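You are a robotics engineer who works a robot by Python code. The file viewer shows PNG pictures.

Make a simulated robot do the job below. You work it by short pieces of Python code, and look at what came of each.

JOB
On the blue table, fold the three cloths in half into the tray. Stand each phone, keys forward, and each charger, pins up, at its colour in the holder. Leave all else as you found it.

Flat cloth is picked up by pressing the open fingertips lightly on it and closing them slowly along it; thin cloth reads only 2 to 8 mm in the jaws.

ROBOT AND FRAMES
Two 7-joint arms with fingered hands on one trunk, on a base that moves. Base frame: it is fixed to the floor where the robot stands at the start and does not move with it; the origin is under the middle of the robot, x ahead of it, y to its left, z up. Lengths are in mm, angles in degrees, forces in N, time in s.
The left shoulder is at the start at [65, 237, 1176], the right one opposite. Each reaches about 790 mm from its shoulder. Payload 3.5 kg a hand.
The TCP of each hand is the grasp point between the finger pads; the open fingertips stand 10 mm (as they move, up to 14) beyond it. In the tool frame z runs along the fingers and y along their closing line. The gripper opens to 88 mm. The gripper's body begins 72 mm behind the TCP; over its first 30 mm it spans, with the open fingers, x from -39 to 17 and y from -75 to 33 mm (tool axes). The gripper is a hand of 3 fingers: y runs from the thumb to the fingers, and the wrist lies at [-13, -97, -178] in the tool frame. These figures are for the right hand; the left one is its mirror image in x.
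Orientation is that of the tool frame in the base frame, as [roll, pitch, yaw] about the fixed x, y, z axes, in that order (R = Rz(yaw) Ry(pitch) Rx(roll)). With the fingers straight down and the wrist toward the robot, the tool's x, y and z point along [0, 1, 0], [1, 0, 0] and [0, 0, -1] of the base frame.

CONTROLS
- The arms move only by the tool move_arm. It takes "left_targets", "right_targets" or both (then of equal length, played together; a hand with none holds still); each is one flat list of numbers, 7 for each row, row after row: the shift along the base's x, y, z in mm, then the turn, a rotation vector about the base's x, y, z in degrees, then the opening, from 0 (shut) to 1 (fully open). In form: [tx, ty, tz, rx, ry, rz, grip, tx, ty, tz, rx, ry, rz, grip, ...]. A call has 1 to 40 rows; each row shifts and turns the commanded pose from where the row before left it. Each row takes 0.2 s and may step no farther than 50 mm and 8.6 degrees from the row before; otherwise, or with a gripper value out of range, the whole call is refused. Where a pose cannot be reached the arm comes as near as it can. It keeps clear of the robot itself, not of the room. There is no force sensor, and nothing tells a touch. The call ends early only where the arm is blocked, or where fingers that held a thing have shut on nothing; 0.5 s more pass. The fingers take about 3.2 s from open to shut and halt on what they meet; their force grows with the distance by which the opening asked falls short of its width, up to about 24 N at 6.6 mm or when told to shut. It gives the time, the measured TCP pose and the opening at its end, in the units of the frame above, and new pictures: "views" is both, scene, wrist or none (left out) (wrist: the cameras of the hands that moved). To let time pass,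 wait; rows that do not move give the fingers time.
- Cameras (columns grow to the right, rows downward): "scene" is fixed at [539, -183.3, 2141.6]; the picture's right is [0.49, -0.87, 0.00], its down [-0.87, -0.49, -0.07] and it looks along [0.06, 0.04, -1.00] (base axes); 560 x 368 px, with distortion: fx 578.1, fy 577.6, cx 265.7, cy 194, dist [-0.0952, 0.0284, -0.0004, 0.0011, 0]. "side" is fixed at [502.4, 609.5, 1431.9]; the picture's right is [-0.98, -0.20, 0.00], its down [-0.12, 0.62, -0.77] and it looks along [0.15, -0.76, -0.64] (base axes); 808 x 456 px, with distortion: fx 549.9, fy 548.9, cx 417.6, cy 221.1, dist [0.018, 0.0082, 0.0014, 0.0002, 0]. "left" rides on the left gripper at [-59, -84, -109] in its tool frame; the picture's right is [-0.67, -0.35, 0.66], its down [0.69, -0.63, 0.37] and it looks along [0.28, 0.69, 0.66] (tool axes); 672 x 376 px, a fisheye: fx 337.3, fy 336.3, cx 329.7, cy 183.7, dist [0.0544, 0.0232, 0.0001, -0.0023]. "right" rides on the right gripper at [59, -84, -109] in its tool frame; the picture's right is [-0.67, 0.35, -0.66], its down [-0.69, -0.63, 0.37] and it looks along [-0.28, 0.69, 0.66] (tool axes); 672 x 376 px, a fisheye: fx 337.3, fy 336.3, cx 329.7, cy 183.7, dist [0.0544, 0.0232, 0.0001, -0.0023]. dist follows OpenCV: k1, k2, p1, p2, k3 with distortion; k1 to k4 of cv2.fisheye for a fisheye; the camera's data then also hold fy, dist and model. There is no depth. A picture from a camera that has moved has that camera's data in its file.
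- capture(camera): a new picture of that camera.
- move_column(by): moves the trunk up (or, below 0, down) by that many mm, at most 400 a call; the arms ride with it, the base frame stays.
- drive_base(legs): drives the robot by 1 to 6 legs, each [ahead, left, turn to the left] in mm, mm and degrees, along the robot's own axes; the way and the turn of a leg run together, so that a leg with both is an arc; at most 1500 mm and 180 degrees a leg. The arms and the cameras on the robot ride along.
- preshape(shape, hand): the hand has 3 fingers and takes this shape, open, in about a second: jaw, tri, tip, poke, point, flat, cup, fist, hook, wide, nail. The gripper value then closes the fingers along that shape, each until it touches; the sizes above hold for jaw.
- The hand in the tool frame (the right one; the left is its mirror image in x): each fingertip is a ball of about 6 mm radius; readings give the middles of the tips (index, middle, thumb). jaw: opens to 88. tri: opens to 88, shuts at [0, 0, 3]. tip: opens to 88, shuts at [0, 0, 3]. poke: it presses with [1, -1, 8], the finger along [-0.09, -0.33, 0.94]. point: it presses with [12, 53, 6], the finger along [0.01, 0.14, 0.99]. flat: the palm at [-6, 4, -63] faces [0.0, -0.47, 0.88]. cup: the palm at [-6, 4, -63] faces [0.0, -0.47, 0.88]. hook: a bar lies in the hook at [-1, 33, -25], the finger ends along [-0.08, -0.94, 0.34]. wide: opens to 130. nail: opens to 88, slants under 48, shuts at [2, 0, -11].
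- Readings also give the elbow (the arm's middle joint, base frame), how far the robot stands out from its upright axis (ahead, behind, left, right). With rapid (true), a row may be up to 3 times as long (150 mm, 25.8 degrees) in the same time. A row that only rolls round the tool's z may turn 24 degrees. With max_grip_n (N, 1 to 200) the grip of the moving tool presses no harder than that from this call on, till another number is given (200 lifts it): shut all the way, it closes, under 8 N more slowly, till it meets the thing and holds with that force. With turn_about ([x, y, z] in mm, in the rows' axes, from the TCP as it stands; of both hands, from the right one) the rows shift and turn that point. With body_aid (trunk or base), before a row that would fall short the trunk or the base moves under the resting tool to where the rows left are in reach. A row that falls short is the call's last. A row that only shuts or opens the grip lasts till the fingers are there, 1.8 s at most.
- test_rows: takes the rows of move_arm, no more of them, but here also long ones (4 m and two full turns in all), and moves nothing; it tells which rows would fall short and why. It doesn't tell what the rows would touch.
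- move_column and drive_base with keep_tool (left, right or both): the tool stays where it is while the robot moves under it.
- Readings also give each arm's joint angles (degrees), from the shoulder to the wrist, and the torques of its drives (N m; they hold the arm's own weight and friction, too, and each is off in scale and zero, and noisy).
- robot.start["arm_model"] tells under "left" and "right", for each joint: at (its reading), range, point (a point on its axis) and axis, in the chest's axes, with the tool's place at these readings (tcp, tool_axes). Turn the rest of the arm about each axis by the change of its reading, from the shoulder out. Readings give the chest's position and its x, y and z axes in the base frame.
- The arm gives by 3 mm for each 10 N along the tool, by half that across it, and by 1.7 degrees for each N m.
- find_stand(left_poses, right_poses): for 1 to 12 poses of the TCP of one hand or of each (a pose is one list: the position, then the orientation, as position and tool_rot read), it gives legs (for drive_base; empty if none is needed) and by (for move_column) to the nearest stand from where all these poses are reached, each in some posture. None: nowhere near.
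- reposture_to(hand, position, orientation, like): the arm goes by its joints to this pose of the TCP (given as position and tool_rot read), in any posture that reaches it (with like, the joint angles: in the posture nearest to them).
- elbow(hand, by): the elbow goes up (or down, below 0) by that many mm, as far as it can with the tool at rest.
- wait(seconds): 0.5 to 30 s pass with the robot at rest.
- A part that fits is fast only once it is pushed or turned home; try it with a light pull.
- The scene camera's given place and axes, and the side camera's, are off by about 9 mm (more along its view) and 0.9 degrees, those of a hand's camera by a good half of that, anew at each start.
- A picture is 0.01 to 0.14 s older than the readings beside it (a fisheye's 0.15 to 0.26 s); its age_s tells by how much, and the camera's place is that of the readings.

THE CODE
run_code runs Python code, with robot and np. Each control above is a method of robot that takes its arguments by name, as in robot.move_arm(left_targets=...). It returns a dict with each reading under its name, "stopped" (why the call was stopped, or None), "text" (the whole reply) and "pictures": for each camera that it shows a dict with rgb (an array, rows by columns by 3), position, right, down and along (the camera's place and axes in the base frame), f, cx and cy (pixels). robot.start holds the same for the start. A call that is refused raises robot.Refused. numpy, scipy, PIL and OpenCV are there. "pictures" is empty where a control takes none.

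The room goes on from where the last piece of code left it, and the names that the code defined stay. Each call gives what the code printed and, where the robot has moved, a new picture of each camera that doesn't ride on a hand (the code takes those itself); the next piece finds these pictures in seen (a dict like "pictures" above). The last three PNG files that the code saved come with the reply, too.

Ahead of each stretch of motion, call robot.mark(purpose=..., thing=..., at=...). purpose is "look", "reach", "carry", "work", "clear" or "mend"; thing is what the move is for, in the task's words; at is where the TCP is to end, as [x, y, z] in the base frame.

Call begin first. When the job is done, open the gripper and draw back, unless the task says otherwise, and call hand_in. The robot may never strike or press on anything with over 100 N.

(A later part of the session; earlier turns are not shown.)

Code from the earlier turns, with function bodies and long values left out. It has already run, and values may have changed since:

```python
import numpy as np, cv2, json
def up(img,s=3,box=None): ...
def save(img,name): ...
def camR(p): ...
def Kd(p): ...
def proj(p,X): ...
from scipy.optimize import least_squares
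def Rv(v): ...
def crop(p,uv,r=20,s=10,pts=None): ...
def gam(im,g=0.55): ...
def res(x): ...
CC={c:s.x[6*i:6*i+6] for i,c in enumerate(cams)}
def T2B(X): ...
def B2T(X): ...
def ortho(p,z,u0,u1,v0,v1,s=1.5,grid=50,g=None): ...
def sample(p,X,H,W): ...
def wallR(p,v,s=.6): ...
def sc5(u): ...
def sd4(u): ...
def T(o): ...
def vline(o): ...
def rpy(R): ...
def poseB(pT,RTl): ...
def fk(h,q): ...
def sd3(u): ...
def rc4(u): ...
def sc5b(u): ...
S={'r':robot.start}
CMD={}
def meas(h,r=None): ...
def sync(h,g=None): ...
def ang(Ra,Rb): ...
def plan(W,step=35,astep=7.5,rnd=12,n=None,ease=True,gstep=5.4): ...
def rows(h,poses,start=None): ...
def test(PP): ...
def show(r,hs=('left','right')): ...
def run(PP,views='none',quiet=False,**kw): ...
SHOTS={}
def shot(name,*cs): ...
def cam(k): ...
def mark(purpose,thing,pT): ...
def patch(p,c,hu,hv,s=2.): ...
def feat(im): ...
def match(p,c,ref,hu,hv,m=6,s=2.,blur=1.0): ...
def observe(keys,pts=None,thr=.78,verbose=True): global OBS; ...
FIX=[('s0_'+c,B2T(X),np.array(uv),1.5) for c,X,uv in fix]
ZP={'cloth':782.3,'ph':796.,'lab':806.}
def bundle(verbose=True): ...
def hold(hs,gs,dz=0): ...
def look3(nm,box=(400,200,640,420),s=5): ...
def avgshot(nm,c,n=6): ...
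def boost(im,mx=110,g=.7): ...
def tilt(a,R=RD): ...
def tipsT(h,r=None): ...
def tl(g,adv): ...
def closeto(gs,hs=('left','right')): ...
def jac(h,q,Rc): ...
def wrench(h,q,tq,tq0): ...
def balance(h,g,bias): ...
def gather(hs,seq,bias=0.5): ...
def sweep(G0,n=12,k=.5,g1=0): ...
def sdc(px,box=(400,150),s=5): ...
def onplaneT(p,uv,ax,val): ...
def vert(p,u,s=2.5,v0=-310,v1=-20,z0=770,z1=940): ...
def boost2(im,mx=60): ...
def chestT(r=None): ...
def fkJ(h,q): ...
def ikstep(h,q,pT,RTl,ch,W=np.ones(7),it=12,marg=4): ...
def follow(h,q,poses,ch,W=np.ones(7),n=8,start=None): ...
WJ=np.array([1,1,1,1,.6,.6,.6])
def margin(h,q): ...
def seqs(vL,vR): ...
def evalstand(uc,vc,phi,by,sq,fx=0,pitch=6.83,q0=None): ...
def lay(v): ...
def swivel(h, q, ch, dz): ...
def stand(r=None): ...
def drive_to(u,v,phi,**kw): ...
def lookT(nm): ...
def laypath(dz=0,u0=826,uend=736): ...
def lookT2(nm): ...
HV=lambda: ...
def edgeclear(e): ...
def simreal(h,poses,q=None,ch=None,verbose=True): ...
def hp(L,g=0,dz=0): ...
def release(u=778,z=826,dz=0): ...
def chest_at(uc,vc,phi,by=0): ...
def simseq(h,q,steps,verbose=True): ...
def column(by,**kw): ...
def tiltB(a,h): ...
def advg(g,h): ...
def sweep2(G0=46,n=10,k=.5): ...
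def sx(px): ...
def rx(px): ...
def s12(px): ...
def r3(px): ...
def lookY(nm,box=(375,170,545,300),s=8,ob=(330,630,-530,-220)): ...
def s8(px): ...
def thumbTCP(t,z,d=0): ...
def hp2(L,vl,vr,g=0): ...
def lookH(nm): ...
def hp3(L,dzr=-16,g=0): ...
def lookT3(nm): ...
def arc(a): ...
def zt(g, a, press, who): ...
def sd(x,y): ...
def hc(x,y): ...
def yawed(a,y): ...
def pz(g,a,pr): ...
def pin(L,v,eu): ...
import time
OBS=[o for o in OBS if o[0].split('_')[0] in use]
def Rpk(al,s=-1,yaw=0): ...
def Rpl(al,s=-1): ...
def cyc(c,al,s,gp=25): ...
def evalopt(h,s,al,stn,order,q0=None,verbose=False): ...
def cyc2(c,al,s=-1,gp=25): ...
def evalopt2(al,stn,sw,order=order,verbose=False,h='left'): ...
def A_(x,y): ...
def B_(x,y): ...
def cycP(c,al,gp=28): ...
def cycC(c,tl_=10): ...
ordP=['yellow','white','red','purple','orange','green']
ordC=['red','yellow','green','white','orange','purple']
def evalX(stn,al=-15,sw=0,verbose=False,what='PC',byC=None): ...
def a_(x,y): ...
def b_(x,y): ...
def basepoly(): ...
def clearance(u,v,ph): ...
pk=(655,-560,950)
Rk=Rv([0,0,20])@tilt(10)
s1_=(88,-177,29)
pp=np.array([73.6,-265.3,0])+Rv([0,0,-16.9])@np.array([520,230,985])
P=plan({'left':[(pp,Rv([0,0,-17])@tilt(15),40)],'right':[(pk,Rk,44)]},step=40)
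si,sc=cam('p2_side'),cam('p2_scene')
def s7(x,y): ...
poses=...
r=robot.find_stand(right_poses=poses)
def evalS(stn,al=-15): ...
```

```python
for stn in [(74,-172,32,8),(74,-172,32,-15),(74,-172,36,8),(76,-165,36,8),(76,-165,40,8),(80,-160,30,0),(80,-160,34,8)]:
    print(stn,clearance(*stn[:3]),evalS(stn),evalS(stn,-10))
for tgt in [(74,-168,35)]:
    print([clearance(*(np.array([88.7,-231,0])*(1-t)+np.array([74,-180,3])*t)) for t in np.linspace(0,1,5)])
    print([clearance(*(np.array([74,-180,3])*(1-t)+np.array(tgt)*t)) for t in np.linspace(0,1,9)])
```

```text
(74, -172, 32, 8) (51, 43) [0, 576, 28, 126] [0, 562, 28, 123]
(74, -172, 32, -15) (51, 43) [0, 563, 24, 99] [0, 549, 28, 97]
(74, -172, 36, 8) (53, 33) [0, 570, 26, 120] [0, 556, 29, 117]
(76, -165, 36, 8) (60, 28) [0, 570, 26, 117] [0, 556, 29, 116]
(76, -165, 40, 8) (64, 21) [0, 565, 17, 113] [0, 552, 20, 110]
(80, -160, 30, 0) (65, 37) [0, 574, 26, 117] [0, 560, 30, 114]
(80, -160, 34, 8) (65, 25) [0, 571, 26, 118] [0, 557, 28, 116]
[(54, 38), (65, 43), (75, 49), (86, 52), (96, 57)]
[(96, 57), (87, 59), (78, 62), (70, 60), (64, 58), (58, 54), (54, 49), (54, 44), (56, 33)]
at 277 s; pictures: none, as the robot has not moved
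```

```python
def legs_to(pts):
    u0,v0,p0=stand();L=[]
    for u,v,phi in pts:
        dphi=phi-p0;d=Rv([0,0,-(p0+dphi/2)])@np.array([u-u0,v-v0,0]);k=1 if abs(dphi)<.01 else np.radians(dphi/2)/np.sin(np.radians(dphi/2))
        L.append([float(d[0]*k),float(d[1]*k),float(dphi)]);u0,v0,p0=u,v,phi
    return L
r=robot.drive_base(legs=legs_to([(72,-182,3),(72,-174,31)]),keep_tool='right');S['r']=r
for h in CMD: sync(h)
print(np.round(stand(),1));show(r)
```

```text
[  74.5 -178.9   14.8]
STOPPED stopped in leg 2: the robot was blocked (the scanner: something stands in the base's way); the commanded pose is now the measured one
left at [ 519.48  167.5  1016.6 ] err [0. 0. 0.] rot [0. 0. 0.] open 39.8 elbow [193.35 249.73 971.  ] q [35.1, 34.4, -8.6, 125.1, 59.5, -116.4, 71.3]
   tips [[-5.2, 26.1, 3.2], [9.8, 25.0, 2.8], [0.1, -26.8, 2.2]] tq [12.03, 7.96, 3.39, 4.12, -0.27, 0.2, 0.15]
right at [ 653.83 -560.54  951.4 ] err [0. 0. 0.] rot [0. 0. 0.] open 42.4 elbow [ 260.53 -665.06 1053.  ] q [1.0, 65.3, 17.6, 98.7, 89.4, -67.2, 13.2]
   tips [[5.1, 27.0, 3.3], [-9.2, 28.3, 2.0], [0.1, -28.0, 1.3]] tq [5.41, 10.94, 5.55, 2.42, 0.1, 0.5, 0.07]
t 282.8 chest [  78.5  -178.74 1176.1 ] travel [-252.0, 202.0]
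at 283 s; pictures: scene, side
```

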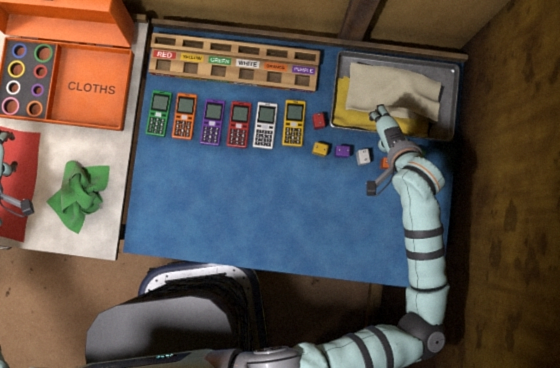

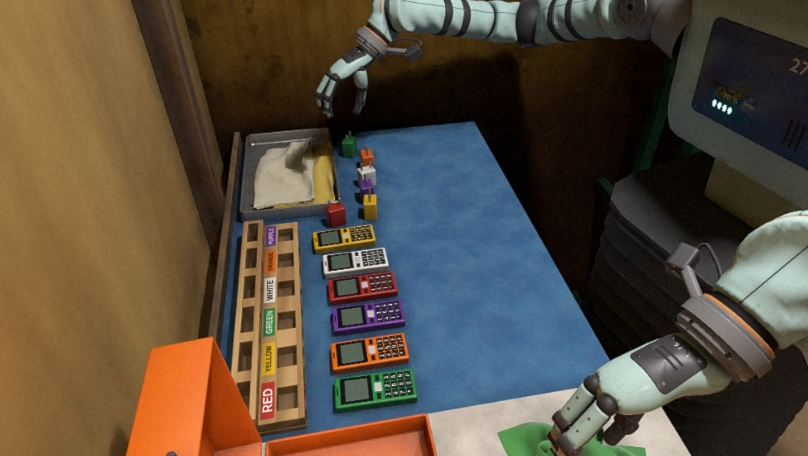

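```python
def evalH(by,als,sw=0,verbose=False,what='P'):
    q=np.array(S['r']['right_joint angles']);u,v,ph=stand();stn=(u,v,ph,by)
    o=simseq('right',q,[((u,v,ph,7),(pk,Rk)),(stn,(np.array(pk)+[0,0,by*.5],Rk,0))],verbose=False);q=o[-1][0]
    if sw: q=swivel('right',q,chest_at(*stn),sw)
    poses=[p for c in ordP for p in cycP(c,als[c])]+([p for c in ordC for p in cycC(c)] if 'C' in what else [])
    o=follow('right',q,poses,chest_at(*stn),WJ)
    if verbose:
        for P_,(q_,e,Pp) in zip(poses,o): print('  ',np.round(P_[0]),'e',round(e),'d',round(np.linalg.norm(Pp[5]-Pp[1])),'m',round(margin('right',q_)),'el',Pp[3].round(),'q',q_.round())
    return [round(max(x[1] for x in o)),round(max(np.linalg.norm(x[2][5]-x[2][1]) for x in o)),round(min(margin('right',x[0]) for x in o)),round(min(edgeclear(x[2][3]) for x in o))]
print(chestT()[0],chest_at(*stand(),7)[0])
for by in (-55,-70,-85):
  for a in (-15,-10):
    print(by,a,[evalH(by,{c:a for c in ordP},sw) for sw in (0,40,80)])
```

```text
[  78.5  -178.74 1176.1 ] [  81.33 -177.12 1176.  ]
-55 -15 [[4, 589, 15, 64], [4, 589, 16, 65], [3, 590, 11, 69]]
-55 -10 [[0, 580, 20, 60], [0, 580, 24, 60], [0, 580, 22, 62]]
-70 -15 [[0, 584, 20, 48], [0, 584, 18, 48], [0, 584, 15, 52]]
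-70 -10 [[0, 570, 18, 44], [0, 570, 22, 43], [0, 570, 20, 44]]
-85 -15 [[0, 573, 17, 33], [0, 573, 15, 31], [0, 573, 13, 35]]
-85 -10 [[0, 559, 11, 28], [0, 559, 20, 26], [0, 560, 18, 27]]
at 283 s; pictures: none, as the robot has not moved
```

```python
r=robot.drive_base(legs=legs_to([(81,-140,17),(86,-146,31)]),keep_tool='right');S['r']=r
for h in CMD: sync(h)
print(np.round(stand(),1));show(r)
```

```text
[  90.6 -146.3   30.5]
left at [ 416.06  311.03 1016.5 ] err [0. 0. 0.] rot [0. 0. 0.] open 39.8 elbow [ 79.73 299.43 971.  ] q [35.1, 34.3, -8.7, 124.9, 59.3, -116.1, 71.1]
   tips [[-5.2, 26.1, 3.2], [9.8, 25.0, 2.8], [0.1, -26.8, 2.2]] tq [12.55, 7.78, 2.75, 3.91, -0.28, 0.05, 0.15]
right at [ 652.15 -560.92  951.7 ] err [0. 0. 0.] rot [0. 0. 0.] open 42.4 elbow [ 255.07 -610.74 1053.  ] q [-32.0, 53.4, 51.8, 100.9, 99.1, -68.9, 1.0]
   tips [[5.1, 27.0, 3.3], [-9.2, 28.3, 2.0], [0.1, -28.0, 1.3]] tq [-0.38, 9.93, 5.23, 2.09, 0.16, 0.51, 0.06]
t 286.5 chest [  87.67 -144.64 1176.6 ] travel [-253.0, 202.0]
at 286 s; pictures: scene, side
```

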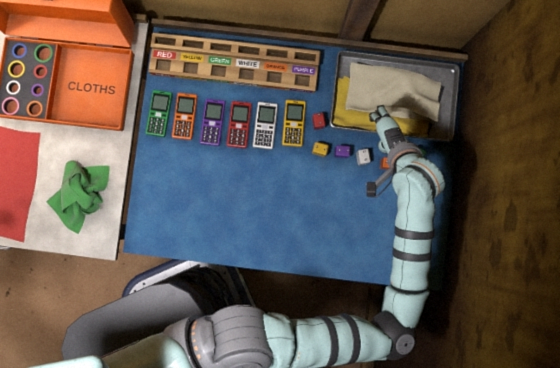

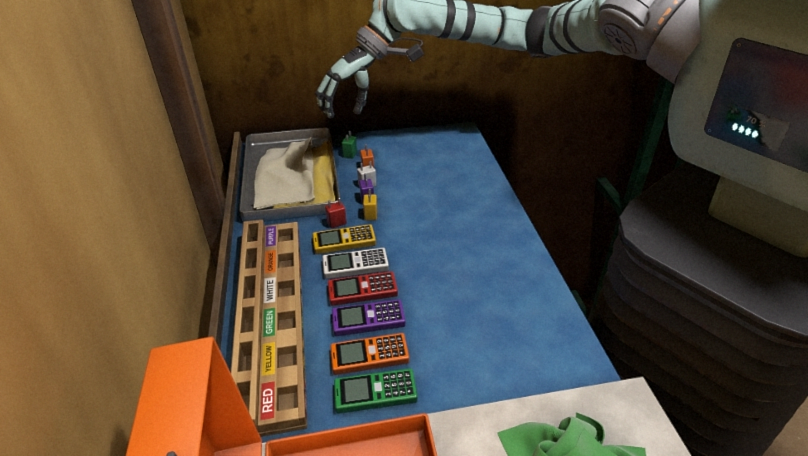

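```python
shot('p3','right');avgshot('p3','side',8);avgshot('p3','scene',8)
def planeview(p,o,a,b,ra,rb,s=6,grid=10):
    # picture of the plane o + i*a + j*b (table frame); a to the right, b downward
    ii,jj=np.meshgrid(np.arange(ra[0],ra[1],1/s)+.5/s,np.arange(rb[0],rb[1],1/s)+.5/s)
    X=T2B(o+ii.reshape(-1,1)*a+jj.reshape(-1,1)*b)
    q=proj(p,X) if p['model']=='fisheye' else projN(p,X)
    im=cv2.remap(p['rgb'],q[:,0].reshape(ii.shape).astype(np.float32),q[:,1].reshape(ii.shape).astype(np.float32),cv2.INTER_CUBIC)
    im=gam(im,.75)
    if grid:
        o_=im.copy()
        for t in np.arange(np.ceil(ra[0]/grid)*grid,ra[1],grid): x=int((t-ra[0])*s);cv2.line(o_,(x,0),(x,9999),(255,255,255),1)
        for t in np.arange(np.ceil(rb[0]/grid)*grid,rb[1],grid): y=int((t-rb[0])*s);cv2.line(o_,(0,y),(9999,y),(255,255,255),1)
        im=cv2.addWeighted(im,.75,o_,.25,0)
        for t in np.arange(np.ceil(ra[0]/grid)*grid,ra[1],grid): cv2.putText(im,'%d'%t,(int((t-ra[0])*s)-10,12),0,.42,(0,255,255),1)
        for t in np.arange(np.ceil(rb[0]/grid)*grid,rb[1],grid): cv2.putText(im,'%d'%t,(2,int((t-rb[0])*s)+4),0,.42,(0,255,255),1)
    return im
def projN(p,X):
    K,d=Kd(p);c=(np.reshape(X,(-1,3))-p['position'])@camR(p).T;x=c[:,0]/c[:,2];y=c[:,1]/c[:,2];r2=x*x+y*y;k=1+d[0]*r2+d[1]*r2*r2
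    return np.c_[K[0,0]*(x*k+2*d[2]*x*y+d[3]*(r2+2*x*x))+K[0,2],K[1,1]*(y*k+d[2]*(r2+2*y*y)+2*d[3]*x*y)+K[1,2]]
R_=Rv([0,0,-0.1])@tilt(15);p_=np.array([608.2,-6,1016.5])
im1=planeview(cam('p2_side'),p_+R_[:,0]*4,R_[:,1],R_[:,2],(-90,70),(-120,20),s=5)
p_,R_=meas('right')
im2=planeview(cam('p3_side'),p_,R_[:,1],R_[:,2],(-90,70),(-120,20),s=5)
save(np.hstack([im1,im2]),'a.png')
observe(['p1_right','p2_right','p3_right','p3_scene','p3_side'],thr=.8)
```

```text
p1_right ['scr_red 0.97 (0.4,-0.7)', 'scr_white 0.97 (0.3,-0.5)', 'key_white 0.90 (0.3,-0.5)', 'scr_yellow 0.94 (0.1,-0.5)', 'key_yellow 0.81 (0.3,-0.2)', 'lab_white 0.94 (0.9,0.1)', 'lab_orange 0.94 (0.9,-0.5)', 'lab_purple 0.94 (0.2,-0.4)']
p2_right ['scr_red 0.99 (0.5,-0.2)', 'scr_white 0.97 (0.3,-0.3)', 'key_white 0.89 (0.3,-0.3)', 'scr_yellow 0.94 (0.1,-0.3)', 'key_yellow 0.82 (0.3,-0.0)', 'lab_white 0.94 (1.0,0.4)', 'lab_orange 0.93 (0.7,-0.3)', 'lab_purple 0.93 (0.3,-0.3)']
p3_right ['scr_red 0.99 (-1.1,-0.6)', 'scr_white 0.97 (-1.2,-0.5)', 'key_white 0.90 (-1.3,-0.5)', 'scr_yellow 0.94 (-1.5,-0.4)', 'key_yellow 0.82 (-1.3,-0.0)', 'lab_white 0.94 (-0.9,0.0)', 'lab_orange 0.94 (-1.1,-0.5)', 'lab_purple 0.93 (-1.4,-0.3)']
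p3_scene ['scr_green 0.88 (0.0,0.2)', 'key_green 0.86 (0.0,0.2)', 'scr_orange 0.97 (-0.0,0.1)', 'key_orange 0.86 (0.1,0.1)', 'scr_purple 0.97 (-0.0,-0.1)', 'key_purple 0.90 (0.2,-0.1)', 'scr_red 0.98 (-0.1,-0.0)', 'key_red 0.91 (0.1,-0.0)', 'scr_white 0.97 (-0.1,-0.2)', 'key_white 0.88 (-0.1,-0.1)', 'scr_yellow 0.97 (-0.2,0.2)', 'key_yellow 0.86 (-0.0,-0.0)', 'lab_red 0.82 (-0.1,-0.0)', 'lab_yellow 0.84 (0.1,-0.0)', 'lab_green 0.86 (0.1,0.0)', 'lab_white 0.91 (0.0,0.2)', 'lab_orange 0.92 (-0.1,-0.6)', 'lab_purple 0.92 (-0.2,-0.0)']
p3_side ['scr_green 0.93 (-0.1,0.0)', 'key_green 0.97 (-0.0,-0.1)', 'scr_orange 1.00 (-0.0,-0.0)', 'key_orange 0.99 (0.0,-0.1)', 'scr_purple 1.00 (0.1,-0.1)', 'key_purple 0.99 (0.1,-0.2)', 'scr_red 1.00 (-0.1,-0.0)', 'key_red 0.99 (0.2,-0.1)', 'scr_white 1.00 (0.1,-0.1)', 'key_white 1.00 (0.1,0.1)', 'scr_yellow 1.00 (-0.0,0.3)', 'key_yellow 1.00 (0.1,-0.0)', 'lab_red 1.00 (0.0,-0.0)', 'lab_yellow 0.99 (-0.0,-0.0)', 'lab_green 1.00 (-0.0,0.0)', 'lab_white 1.00 (-0.1,0.0)', 'lab_orange 0.99 (0.2,-0.2)', 'lab_purple 0.99 (-0.1,0.1)']
at 286 s; pictures: a.png
```

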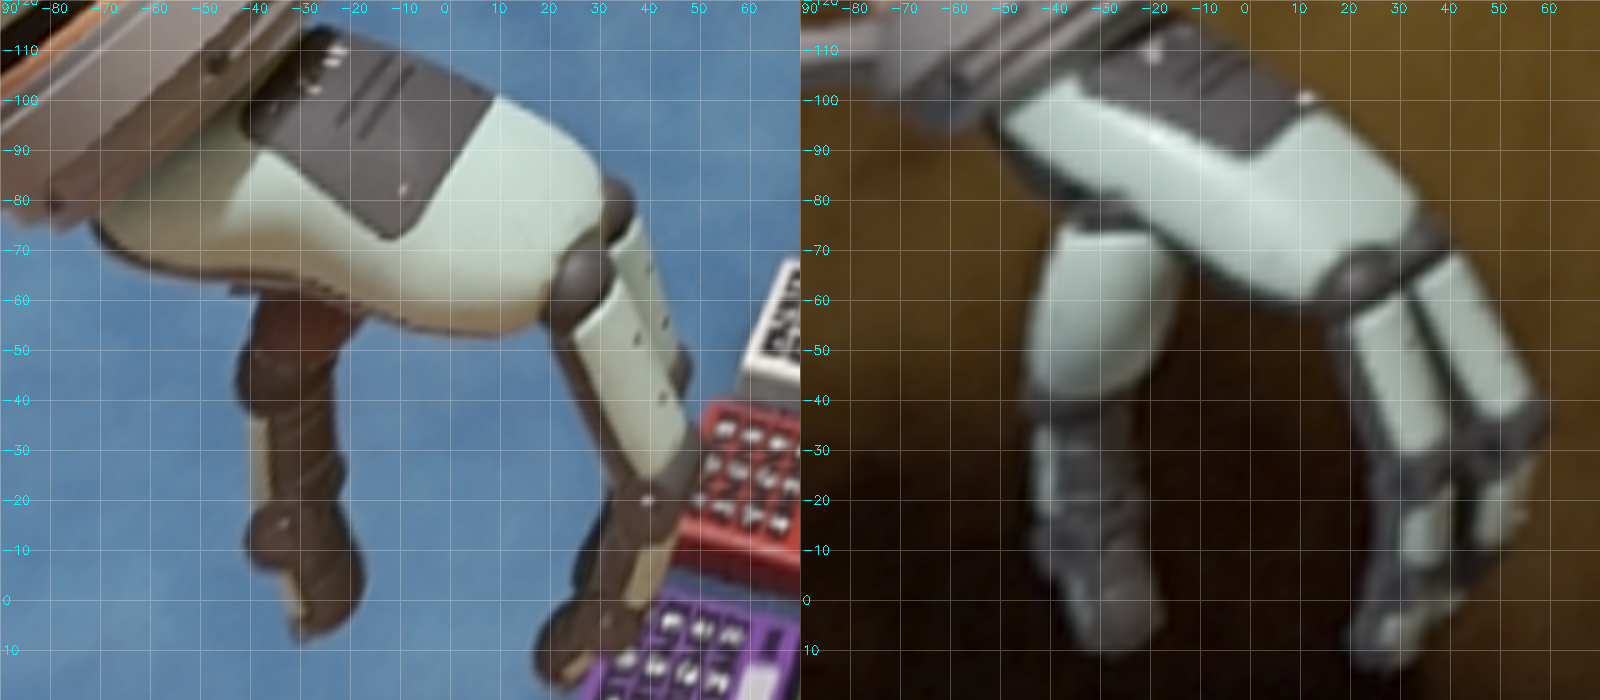

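```python
h='right'
R0=Rpk(-15,1,1.8)
mark('reach','yellow phone',(714,-390,792))
P=plan({h:[((712,-400,885),R0,52),((714,-390,850),R0,52)]},step=[38,20],astep=7.5)
test(P);o=simreal(h,P[h][2::3]+P[h][-1:])
```

```text
TEST 14 rows: ['every row is in reach']
   r [ 665. -527.  938.] e 0 d 448 m 40 el [ 296. -610. 1061.] edge 282 q [-26.  60.  44.  93. 112. -75. -12.]
   r [ 682. -481.  919.] e 0 d 488 m 37 el [ 361. -591. 1071.] edge 290 q [-12.  67.  29.  80. 127. -88. -24.]
   r [ 699. -435.  900.] e 0 d 530 m 25 el [ 432. -548. 1078.] edge 297 q [  11.   70.    7.   63.  139. -105.  -34.]
   r [ 713. -397.  872.] e 0 d 565 m 21 el [ 488. -485. 1075.] edge 294 q [  33.   65.  -12.   45.  143. -120.  -41.]
   r [ 714. -390.  850.] e 0 d 570 m 24 el [ 492. -471. 1066.] edge 285 q [  34.   62.  -12.   41.  140. -118.  -45.]
at 286 s; pictures: scene, side
```

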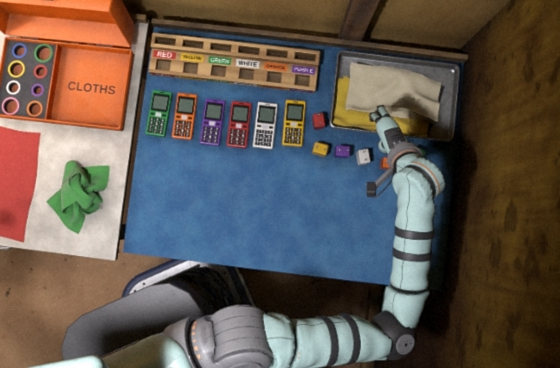

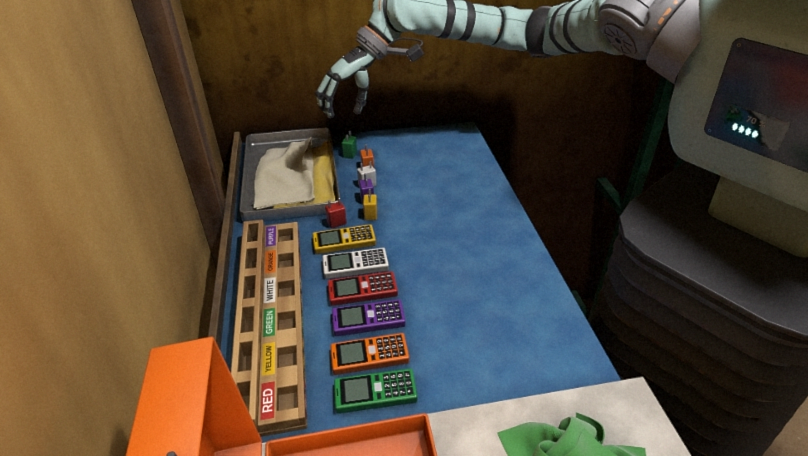

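```python
R0=Rpk(-10,1,1.8)
P=plan({h:[((712,-400,885),R0,52),((715,-390,850),R0,52)]},step=[38,20],astep=7.5)
o=simreal(h,[P[h][-1],((715,-390,792),R0,52)])
r=run(P)
avgshot('p4','right',4);avgshot('p4','side',4)
save(gam(up(SHOTS['p4_right']['rgb'],2),.8),'a.png')
observe(['p4_right'],thr=.75)
save(gam(ortho(cam('p4_right'),794.4,590,745,-420,-230,6,10),.8),'b.png')
```

```text
r [ 715. -390.  850.] e 0 d 557 m 29 el [ 476. -489. 1057.] edge 276 q [  28.   63.   -6.   50.  135. -113.  -46.]
   r [ 715 -390  792] e 0 d 575 m 35 el [ 484. -459. 1037.] edge 256 q [  32.   56.   -6.   37.  128. -110.  -57.]
right at [ 714.74 -389.28  849.8 ] err [-0.26  0.72 -0.2 ] rot [ 0.3   0.01 -0.05] open 50.8 elbow [ 471.86 -488.97 1049.  ] q [26.3, 61.1, -0.6, 51.7, 133.4, -115.4, -43.7]
   tips [[5.2, 30.2, 2.8], [-9.0, 31.3, 3.4], [0.2, -31.8, 2.3]] tq [8.26, 11.76, 3.94, 3.19, 0.32, 0.21, 0.07]
t 290.2 chest [  89.13 -144.27 1176.6 ] travel [-253.0, 202.0]
p4_right ['scr_green 0.83 (1.2,1.5)', 'key_green 0.80 (1.4,1.1)', 'scr_orange 0.95 (1.1,1.9)', 'key_orange 0.84 (1.3,1.3)', 'scr_purple 0.99 (1.1,1.6)', 'key_purple 0.92 (1.2,1.3)', 'scr_red 0.97 (0.9,1.8)', 'key_red 0.94 (1.0,1.7)', 'scr_white 0.92 (0.8,1.9)', 'key_white 0.77 (0.9,1.8)', 'scr_yellow 0.92 (0.6,1.8)']
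at 290 s; pictures: scene, side, a.png, b.png
```

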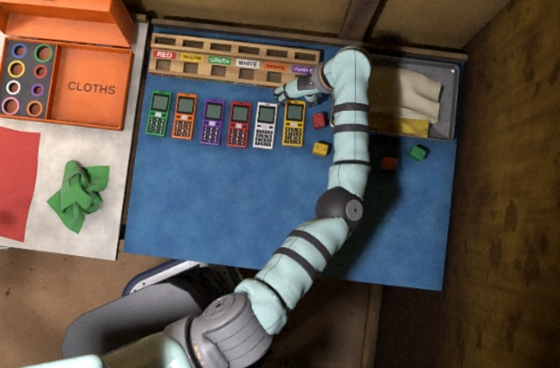

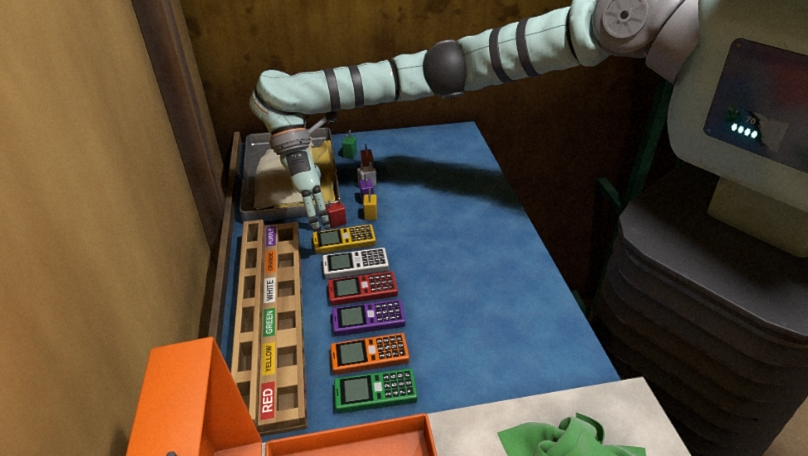

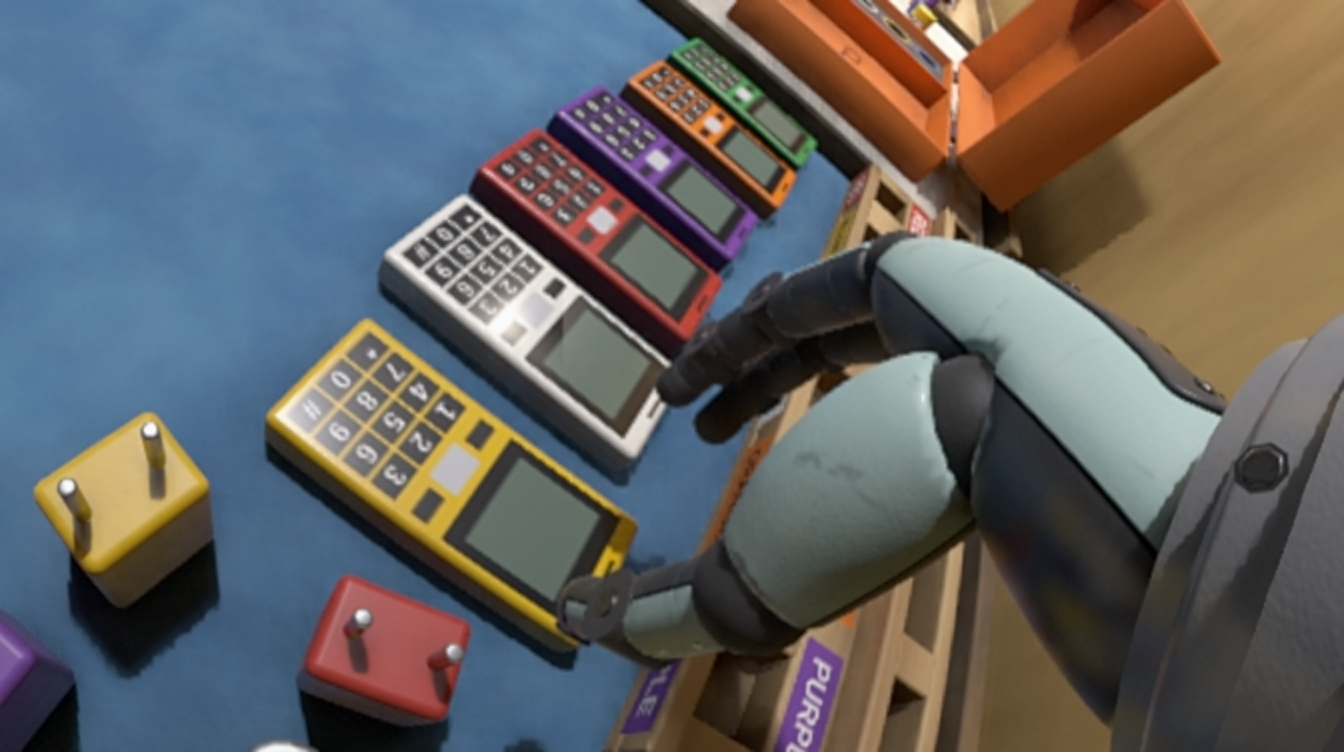

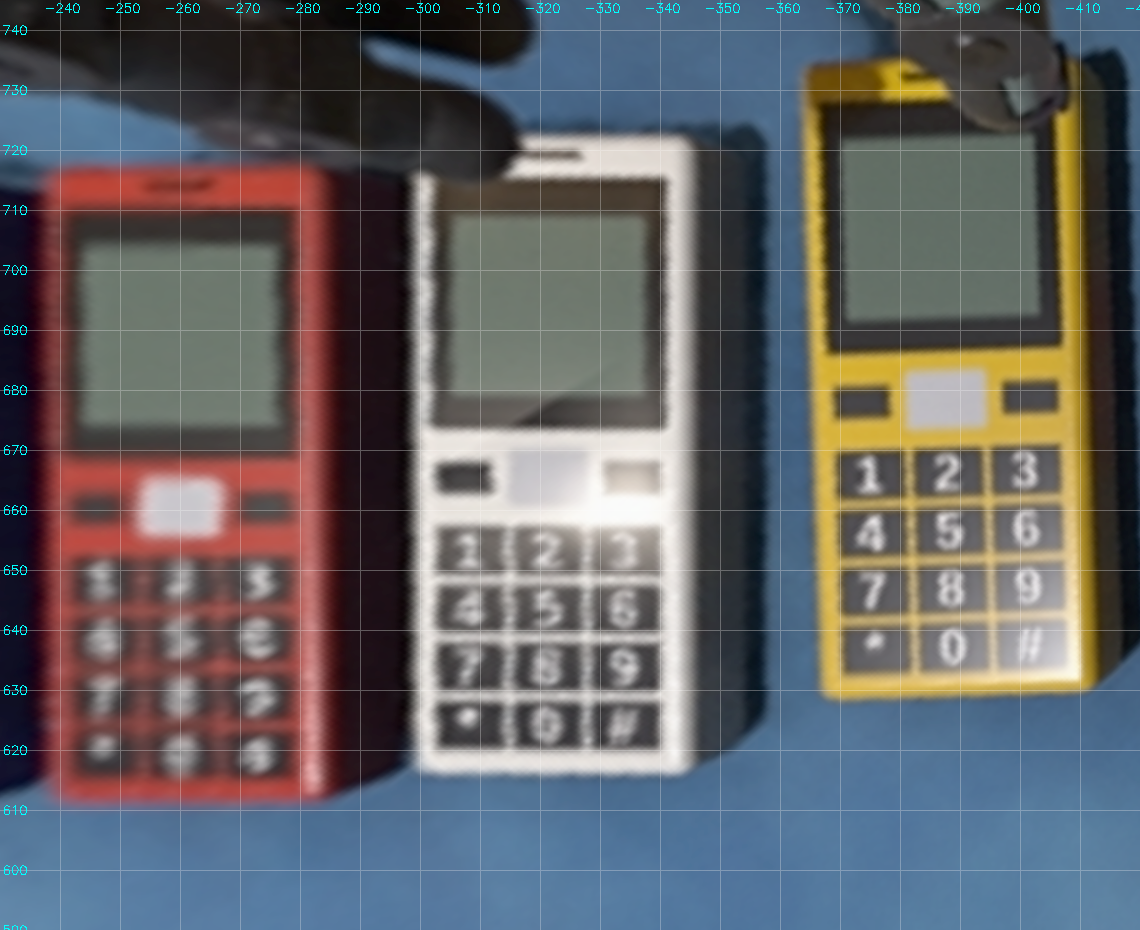

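```python
OBS=[o for o in OBS if not (o[0] in('p0_scene','p0_side'))]
FIX0=list(FIX)
t0=time.time();bundle(verbose=False);print(time.time()-t0,{k:np.round(v,2).tolist() for k,v in CC.items()},ZP)
from scipy.ndimage import map_coordinates
def pj(p,XT):
    X=T2B(np.reshape(XT,(-1,3)));return proj(p,X) if p['model']=='fisheye' else projN(p,X)
def rect(cx,cy,hx,hy,z=0,n=(5,5),ins=1.2):
    # sample points, tangents, outward normals of a rectangle in its own frame
    P=[];Tn=[];N=[]
    for s in(-1,1):
        for t in np.linspace(-hy+ins,hy-ins,n[1]): P.append((cx+s*hx,cy+t,z));Tn.append((0,1,0));N.append((s,0,0))
        for t in np.linspace(-hx+ins,hx-ins,n[0]): P.append((cx+t,cy+s*hy,z));Tn.append((1,0,0));N.append((0,s,0))
    return np.array(P,float),np.array(Tn,float),np.array(N,float)
def cat(L): return tuple(np.vstack([l[i] for l in L]) for i in range(3))
def edges(p,P,Tn,N,pol,rng=3.,thr=10,sig=.6):
    # find the edge nearest each model point; pol=+1: outside brighter, -1: outside darker, 0: any colour step
    if '_f' not in p: p['_f']=cv2.GaussianBlur(p['rgb'].astype(np.float32),(0,0),sig)
    im=p['_f'];q=pj(p,P);t=pj(p,P+Tn*.5)-q;t/=np.linalg.norm(t,axis=1)[:,None];n=np.c_[-t[:,1],t[:,0]]
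    sgn=np.sign(((pj(p,P+N*.5)-q)*n).sum(1));n*=sgn[:,None]
    s=np.arange(-rng-1,rng+1.01,.25);H,W=im.shape[:2]
    pr=0
    for k in(-.8,0,.8):
        xy=q[:,None,:]+s[None,:,None]*n[:,None,:]+k*t[:,None,:]
        pr=pr+np.stack([map_coordinates(im[...,c],[xy[...,1],xy[...,0]],order=3 if False else 1,mode='nearest') for c in range(3)],-1)/3
    d=(pr[:,4:]-pr[:,:-4]);ss=s[2:-2];pol=np.broadcast_to(pol,(len(P),))
    g=np.where(pol[:,None]==0,np.linalg.norm(d,axis=2)/1.73,np.maximum(d.max(2)*0+d.mean(2)*pol[:,None],0))
    gw=g*np.exp(-ss**2/(2*(rng*.9)**2));i=gw.argmax(1);off=np.zeros(len(P));ok=np.zeros(len(P),bool)
    for j in range(len(P)):
        a=i[j]
        while a+1<len(ss) and g[j,a+1]>g[j,a]: a+=1
        while a>0 and g[j,a-1]>g[j,a]: a-=1
        if a<2 or a>len(ss)-3 or g[j,a]<thr: continue
        lo=max(0,a-4);w=np.maximum(g[j,lo:a+5]-.6*g[j,a],0);off[j]=(w*ss[lo:a+5]).sum()/w.sum();ok[j]=True
    ok&=(q[:,0]>3)&(q[:,0]<W-4)&(q[:,1]>3)&(q[:,1]<H-4)&((T2B(P)-p['position'])@p['along']>0)
    if '_m' in p: ok&=~p['_m'][np.clip(q[:,1].round().astype(int),0,H-1),np.clip(q[:,0].round().astype(int),0,W-1)]
    return q+off[:,None]*n,n,ok
def fitE(views,model,x0,sd0,rngs=(4,2.5,1.5),thr=10,extra=None,fs=.3):
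    # model(x,p)->(P,T,N,pol); sd0: prior spread of each parameter
    x=np.array(x0,float);x0=x.copy();sd0=np.array(sd0,float)
    for rg in rngs:
        E=[edges(p,*model(x,p),rng=rg,thr=thr) for p in views]
        def f(x,det=False):
            r=[(((pj(p,model(x,p)[0])-e)*n).sum(1))[ok] for p,(e,n,ok) in zip(views,E)]
            if det: return r
            return np.concatenate([a/fs for a in r]+[(x-x0)/sd0]+([extra(x)] if extra else []))
        s=least_squares(f,x,loss='cauchy',f_scale=1.5,max_nfev=30);x=s.x
    sd=np.sqrt(np.diag(np.linalg.pinv(s.jac.T@s.jac)))
    return x,sd,[(len(a),round(float(np.median(np.abs(a))),2) if len(a) else None) for a in f(x,True)]
def draw(p,P,s=3,box=None,g=.8,col=(255,0,255)):
    q=pj(p,P);H,W=p['rgb'].shape[:2]
    if box is None: box=(int(max(0,q[:,0].min()-15)),int(max(0,q[:,1].min()-15)),int(min(W,q[:,0].max()+15)),int(min(H,q[:,1].max()+15)))
    im=np.ascontiguousarray(gam(up(p['rgb'],s,box),g))
    for x,y in q: cv2.circle(im,(int(round(((x-box[0]+.5)*s-.5)*8)),int(round(((y-box[1]+.5)*s-.5)*8))),10,col,-1,cv2.LINE_AA,3)
    return im
PD=np.array([24.85,15.15,16.3,25.05,20.95,19.6,-4.05,4.75,6.8,-30.65,18.65,19.2])
def phonefeat(D):
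    L=[rect(D[0],0,D[1],D[2],n=(8,8)),rect(D[3],0,D[4],D[5],n=(9,9)),rect(D[6],0,D[7],D[8],n=(3,4))]
    k=[[],[],[]]
    for s in(-1,1):
        for y in(-16,-10.5,-3,3,10.5,16): k[0].append((D[9]+s*D[10],y,0));k[1].append((0,1,0));k[2].append((s,0,0))
        for x in(-16.5,-12.5,-7,-3,3,7,12.5,16.5): k[0].append((D[9]+x,s*D[11],0));k[1].append((1,0,0));k[2].append((0,s,0))
    L.append(tuple(np.array(a,float) for a in k))
    return cat(L)+(np.concatenate([np.full(len(l[0]),pl) for l,pl in zip(L,(-1,1,0,1))]),)
def place(F,o,R): return F[0]@R.T+o,F[1]@R.T,F[2]@R.T,F[3]
v4=cam('p4_right')
def m3(x,p):
    F=phonefeat(np.r_[PD[0],x[7:18]]);L=[place(F,np.array([x[3*i],x[3*i+1],x[6]]),Rv([0,0,x[3*i+2]])) for i in range(2)]
    return cat(L)+(np.r_[L[0][3],L[1][3]],)
x,sd,res=fitE([v4],m3,np.r_[682,-388.5,1.8,669,-322,0,ZP['ph'],PD[1:]],np.r_[3,3,2,3,3,2,.01,np.ones(11)],rngs=(4,3,2,1.5))
print(x.round(2),sd.round(2),res);save(draw(v4,m3(x,v4)[0],5),'a.png')
```

```text
8.241617441177368 {'scene': [-5.46, 1.43, 6.74, -0.56, -0.8, -0.25], 'side': [-0.81, 1.64, 2.02, 0.53, -0.02, -0.36], 'left': [-3.19, -3.19, 6.65, 0.26, 0.37, 0.2], 'right': [-0.83, 1.07, -2.78, -0.1, -0.63, -0.02]} {'cloth': np.float64(780.9255467720589), 'ph': np.float64(794.5318855291503), 'lab': np.float64(807.9260680158951)}
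[ 681.48 -387.9     1.86  668.45 -321.7    -0.16  794.53   15.08   16.11   25.28   21.06   19.7    -3.8     4.89    6.69  -30.58   18.72   18.8 ] [0.04 0.03 0.06 0.04 0.05 0.08 0.01 0.04 0.04 0.05 0.04 0.05 0.07 0.06 0.08 0.06 0.04 0.04] [(202, 0.06)]
at 290 s; pictures: a.png
```

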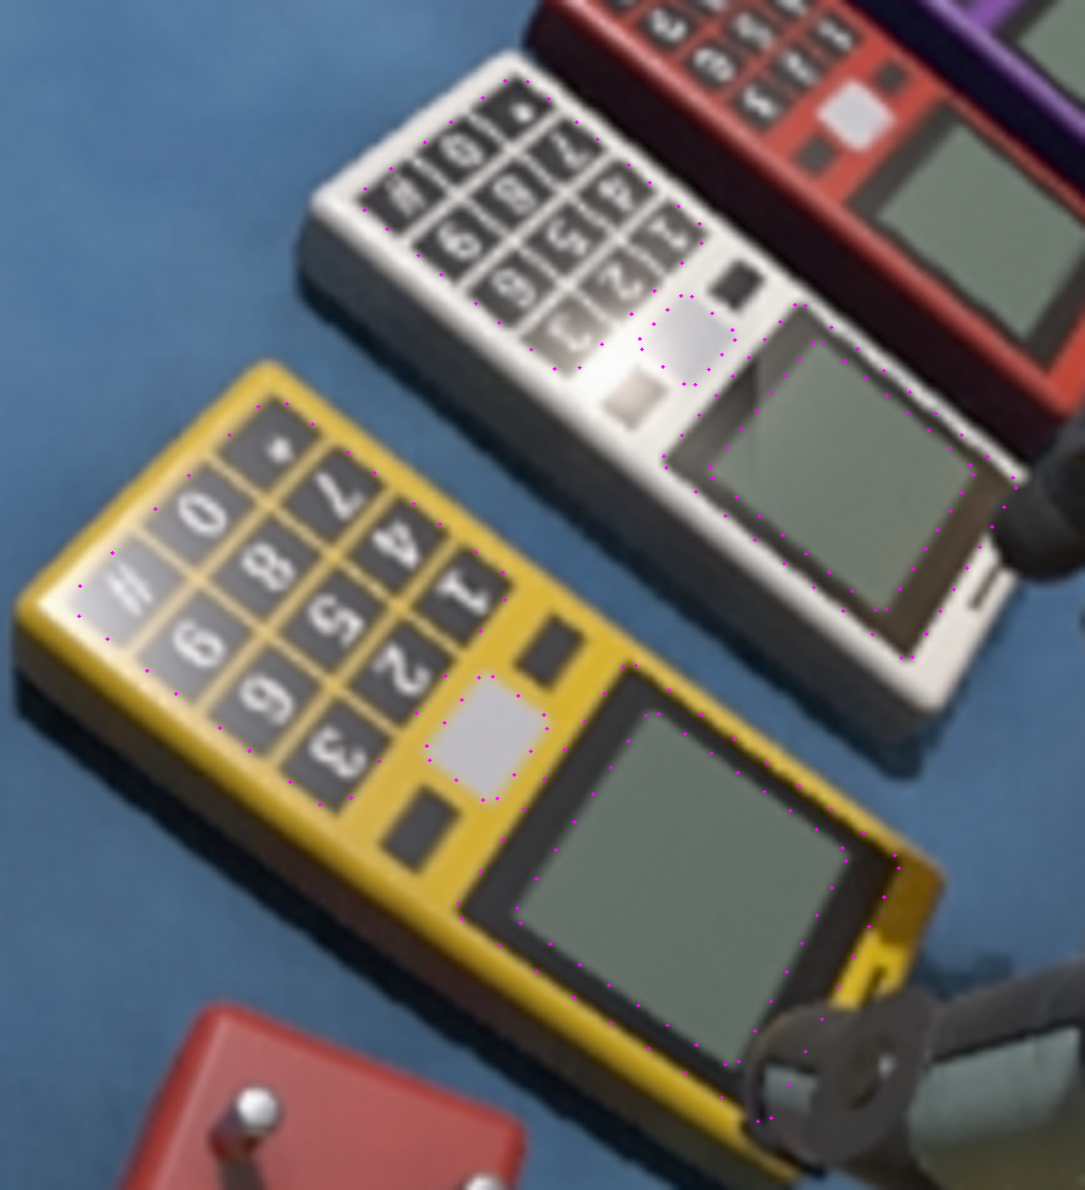

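```python
PD=np.r_[PD[0],x[7:18]];PF=phonefeat(PD)
def sil_sel(p,o,R,H,r,n=7):
    c=R.T@(B2T(p['position'])-o);H=np.array(H,float)-r;sel=[]
    for ax in range(3):
        a,b=[(1,2),(0,2),(0,1)][ax]
        for sa in(-1,1):
            for sb in(-1,1):
                e=np.array([sa*H[a],sb*H[b]]);d=c[[a,b]]-e;D=np.linalg.norm(d);th=np.arccos(min(1,r/D));a0=np.arctan2(d[1],d[0])
                for sg in(-1,1):
                    nn=np.array([np.cos(a0+sg*th),np.sin(a0+sg*th)])
                    if nn[0]*sa>=0 and nn[1]*sb>=0: sel.append((ax,sa,sb,sg,max(3,int(H[ax]*2/n))))
    return sel
def sil(p,o,R,H,r,sel):
    c=R.T@(B2T(p['position'])-o);H=np.array(H,float)-r;P=[];Tn=[];N=[]
    for ax,sa,sb,sg,m in sel:
        a,b=[(1,2),(0,2),(0,1)][ax];e=np.array([sa*H[a],sb*H[b]]);d=c[[a,b]]-e;th=np.arccos(min(1,r/np.linalg.norm(d)));a0=np.arctan2(d[1],d[0])+sg*th
        nn=np.zeros(3);nn[[a,b]]=np.cos(a0),np.sin(a0);t=np.eye(3)[ax];q=np.zeros(3);q[[a,b]]=e
        for s in np.linspace(-.9,.9,m): P.append(q+nn*r+t*s*H[ax]);Tn.append(t);N.append(nn)
    return np.array(P)@R.T+o,np.array(Tn)@R.T,np.array(N)@R.T,np.zeros(len(P))
SELC={}
def silc(key,p,o,R,H,r,n=7):
    k=(key,p['position'].tobytes())
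    if k not in SELC: SELC[k]=sil_sel(p,o,R,H,r,n)
    return sil(p,o,R,H,r,SELC[k])
def cat4(L): return cat(L)+(np.concatenate([l[3] for l in L]),)
# yellow phone: body size, with a free offset per picture
vs=[cam(k) for k in('p4_right','p3_right','p3_side','p3_scene','w20_left','w14_left','s0_left')]
def mb(x,p):
    i=[j for j,q in enumerate(vs) if q is p][0];R=Rv([0,0,1.86]);o=np.array([681.5+x[5+2*i],-387.9+x[6+2*i],794.5])
    return cat4([place(PF,o,R),silc('yb',p,o+R@[x[4],0,-x[2]/2],R,(x[0]/2,x[1]/2,x[2]/2),x[3])])
SELC={};xb,sd,res=fitE(vs,mb,np.r_[106,46,14.5,2,0,np.zeros(14)],np.r_[2,2,2,1,1,np.full(14,2)],rngs=(3,2,1.5))
print(xb.round(2),sd.round(2)[:5],res);save(draw(vs[0],mb(xb,vs[0])[0],5),'a.png');save(draw(vs[4],mb(xb,vs[4])[0],8),'b.png')
```

```text
[106.91  46.47  15.32   1.81  -0.02  -0.03   0.    -1.89  -1.04  -0.61  -0.66  -0.51  -0.65   3.13  -0.01   3.51  -0.85  -0.98   0.04] [0.2  0.27 0.22 0.3  0.07] [(131, 0.08), (135, 0.13), (144, 0.18), (155, 0.19), (138, 0.21), (113, 0.14), (149, 0.25)]
at 290 s; pictures: a.png, b.png
```

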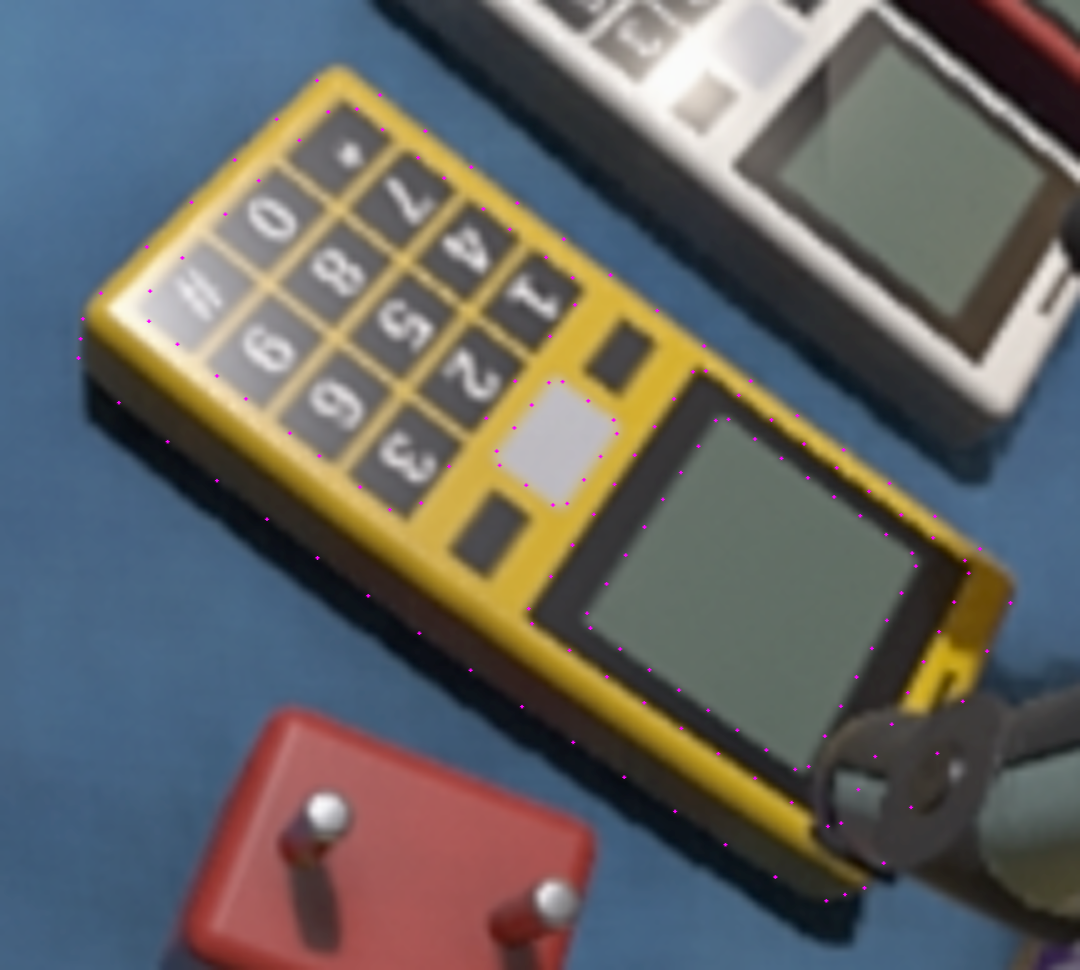

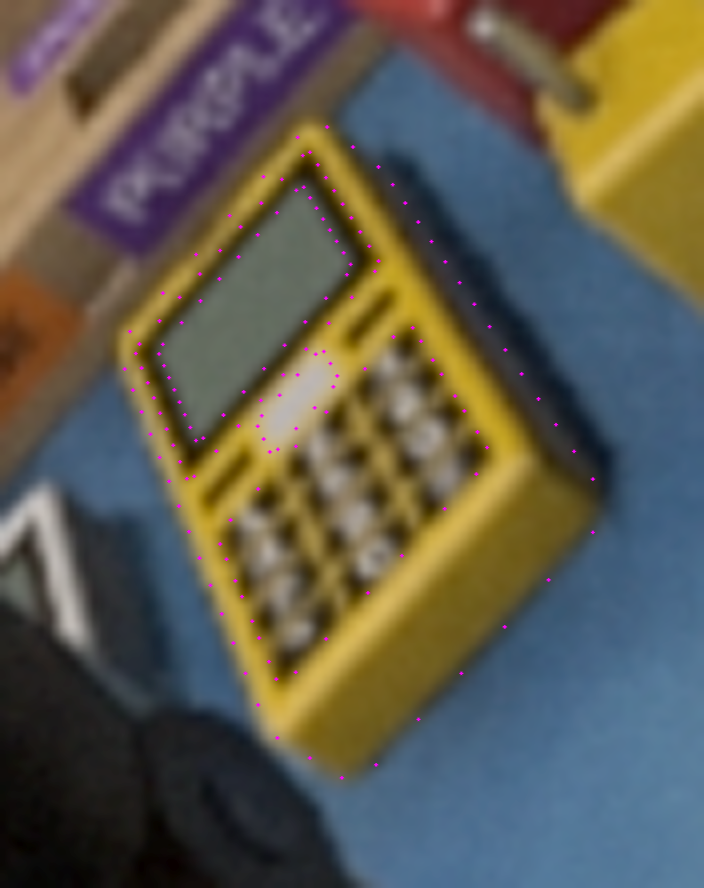

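```python
COL='red yellow green white orange purple'.split()
def holder(hp,which='sp',idx=range(6),n=(3,7)):
    # hp: u,v of the holder's middle on the slot line, yaw, pitch, slot d,w,z, pocket du,d,w,z
    R=Rv([0,0,hp[2]]);o=np.array([hp[0],hp[1],0]);L=[]
    for i in idx:
        y=(2.5-i)*hp[3]
        if 's' in which: L.append(rect(0,y,hp[4]/2,hp[5]/2,hp[6],n=n,ins=2.5))
        if 'p' in which: L.append(rect(hp[7],y,hp[8]/2,hp[9]/2,hp[10],n=(4,5),ins=3))
    F=cat(L);return place(F+(np.ones(len(F[0])),),o,R)
ks=('p3_side','p3_scene','p3_right','p1_right','s0_left','y16_left','y12_left','w15_right','p4_right','w22_left')
vs=[cam(k) for k in ks]
def mh(x,p):
    i=[j for j,q in enumerate(vs) if q is p][0];F=holder(x[:11]);return (F[0]+x[11+3*i:14+3*i],)+F[1:]
xh,sd,res=fitE(vs,mh,np.r_[835,-232,0,65.8,17,48.6,820.5,-54,25,33.5,808,np.zeros(3*len(vs))],np.r_[3,3,1,1,2,2,3,3,2,2,3,np.tile([.6,.6,.6],len(vs))],rngs=(3,2,1.5),thr=8)
print(xh[:11].round(2),sd[:11].round(2));
for k,a,b in zip(ks,xh[11:].reshape(-1,3).round(2),res): print(k,a,b)
HP=xh[:11].copy()
save(draw(vs[0],mh(xh,vs[0])[0],6),'a.png');save(draw(vs[2],mh(xh,vs[2])[0],7,box=(100,0,290,170)),'b.png')
```

```text
[ 834.47 -231.57   -0.16   65.96   16.62   49.18  820.73  -52.92   25.78   34.12  806.66] [0.31 0.25 0.02 0.04 0.07 0.09 0.31 0.08 0.08 0.07 0.31]
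p3_side [-0.21 -0.02  0.14] (219, 0.13)
p3_scene [-0.23 -0.09  0.11] (228, 0.08)
p3_right [-0.87 -0.11 -0.35] (114, 0.13)
p1_right [ 0.39 -0.42  0.02] (114, 0.11)
s0_left [ 0.2  -0.11 -0.66] (228, 0.15)
y16_left [0.4  1.82 0.36] (108, 0.25)
y12_left [-0.34  2.34 -0.71] (107, 0.22)
w15_right [ 0.23 -0.09 -0.07] (68, 0.25)
p4_right [0.4  0.11 0.65] (76, 0.24)
w22_left [-0.29 -0.    0.22] (41, 0.24)
at 290 s; pictures: a.png, b.png
```

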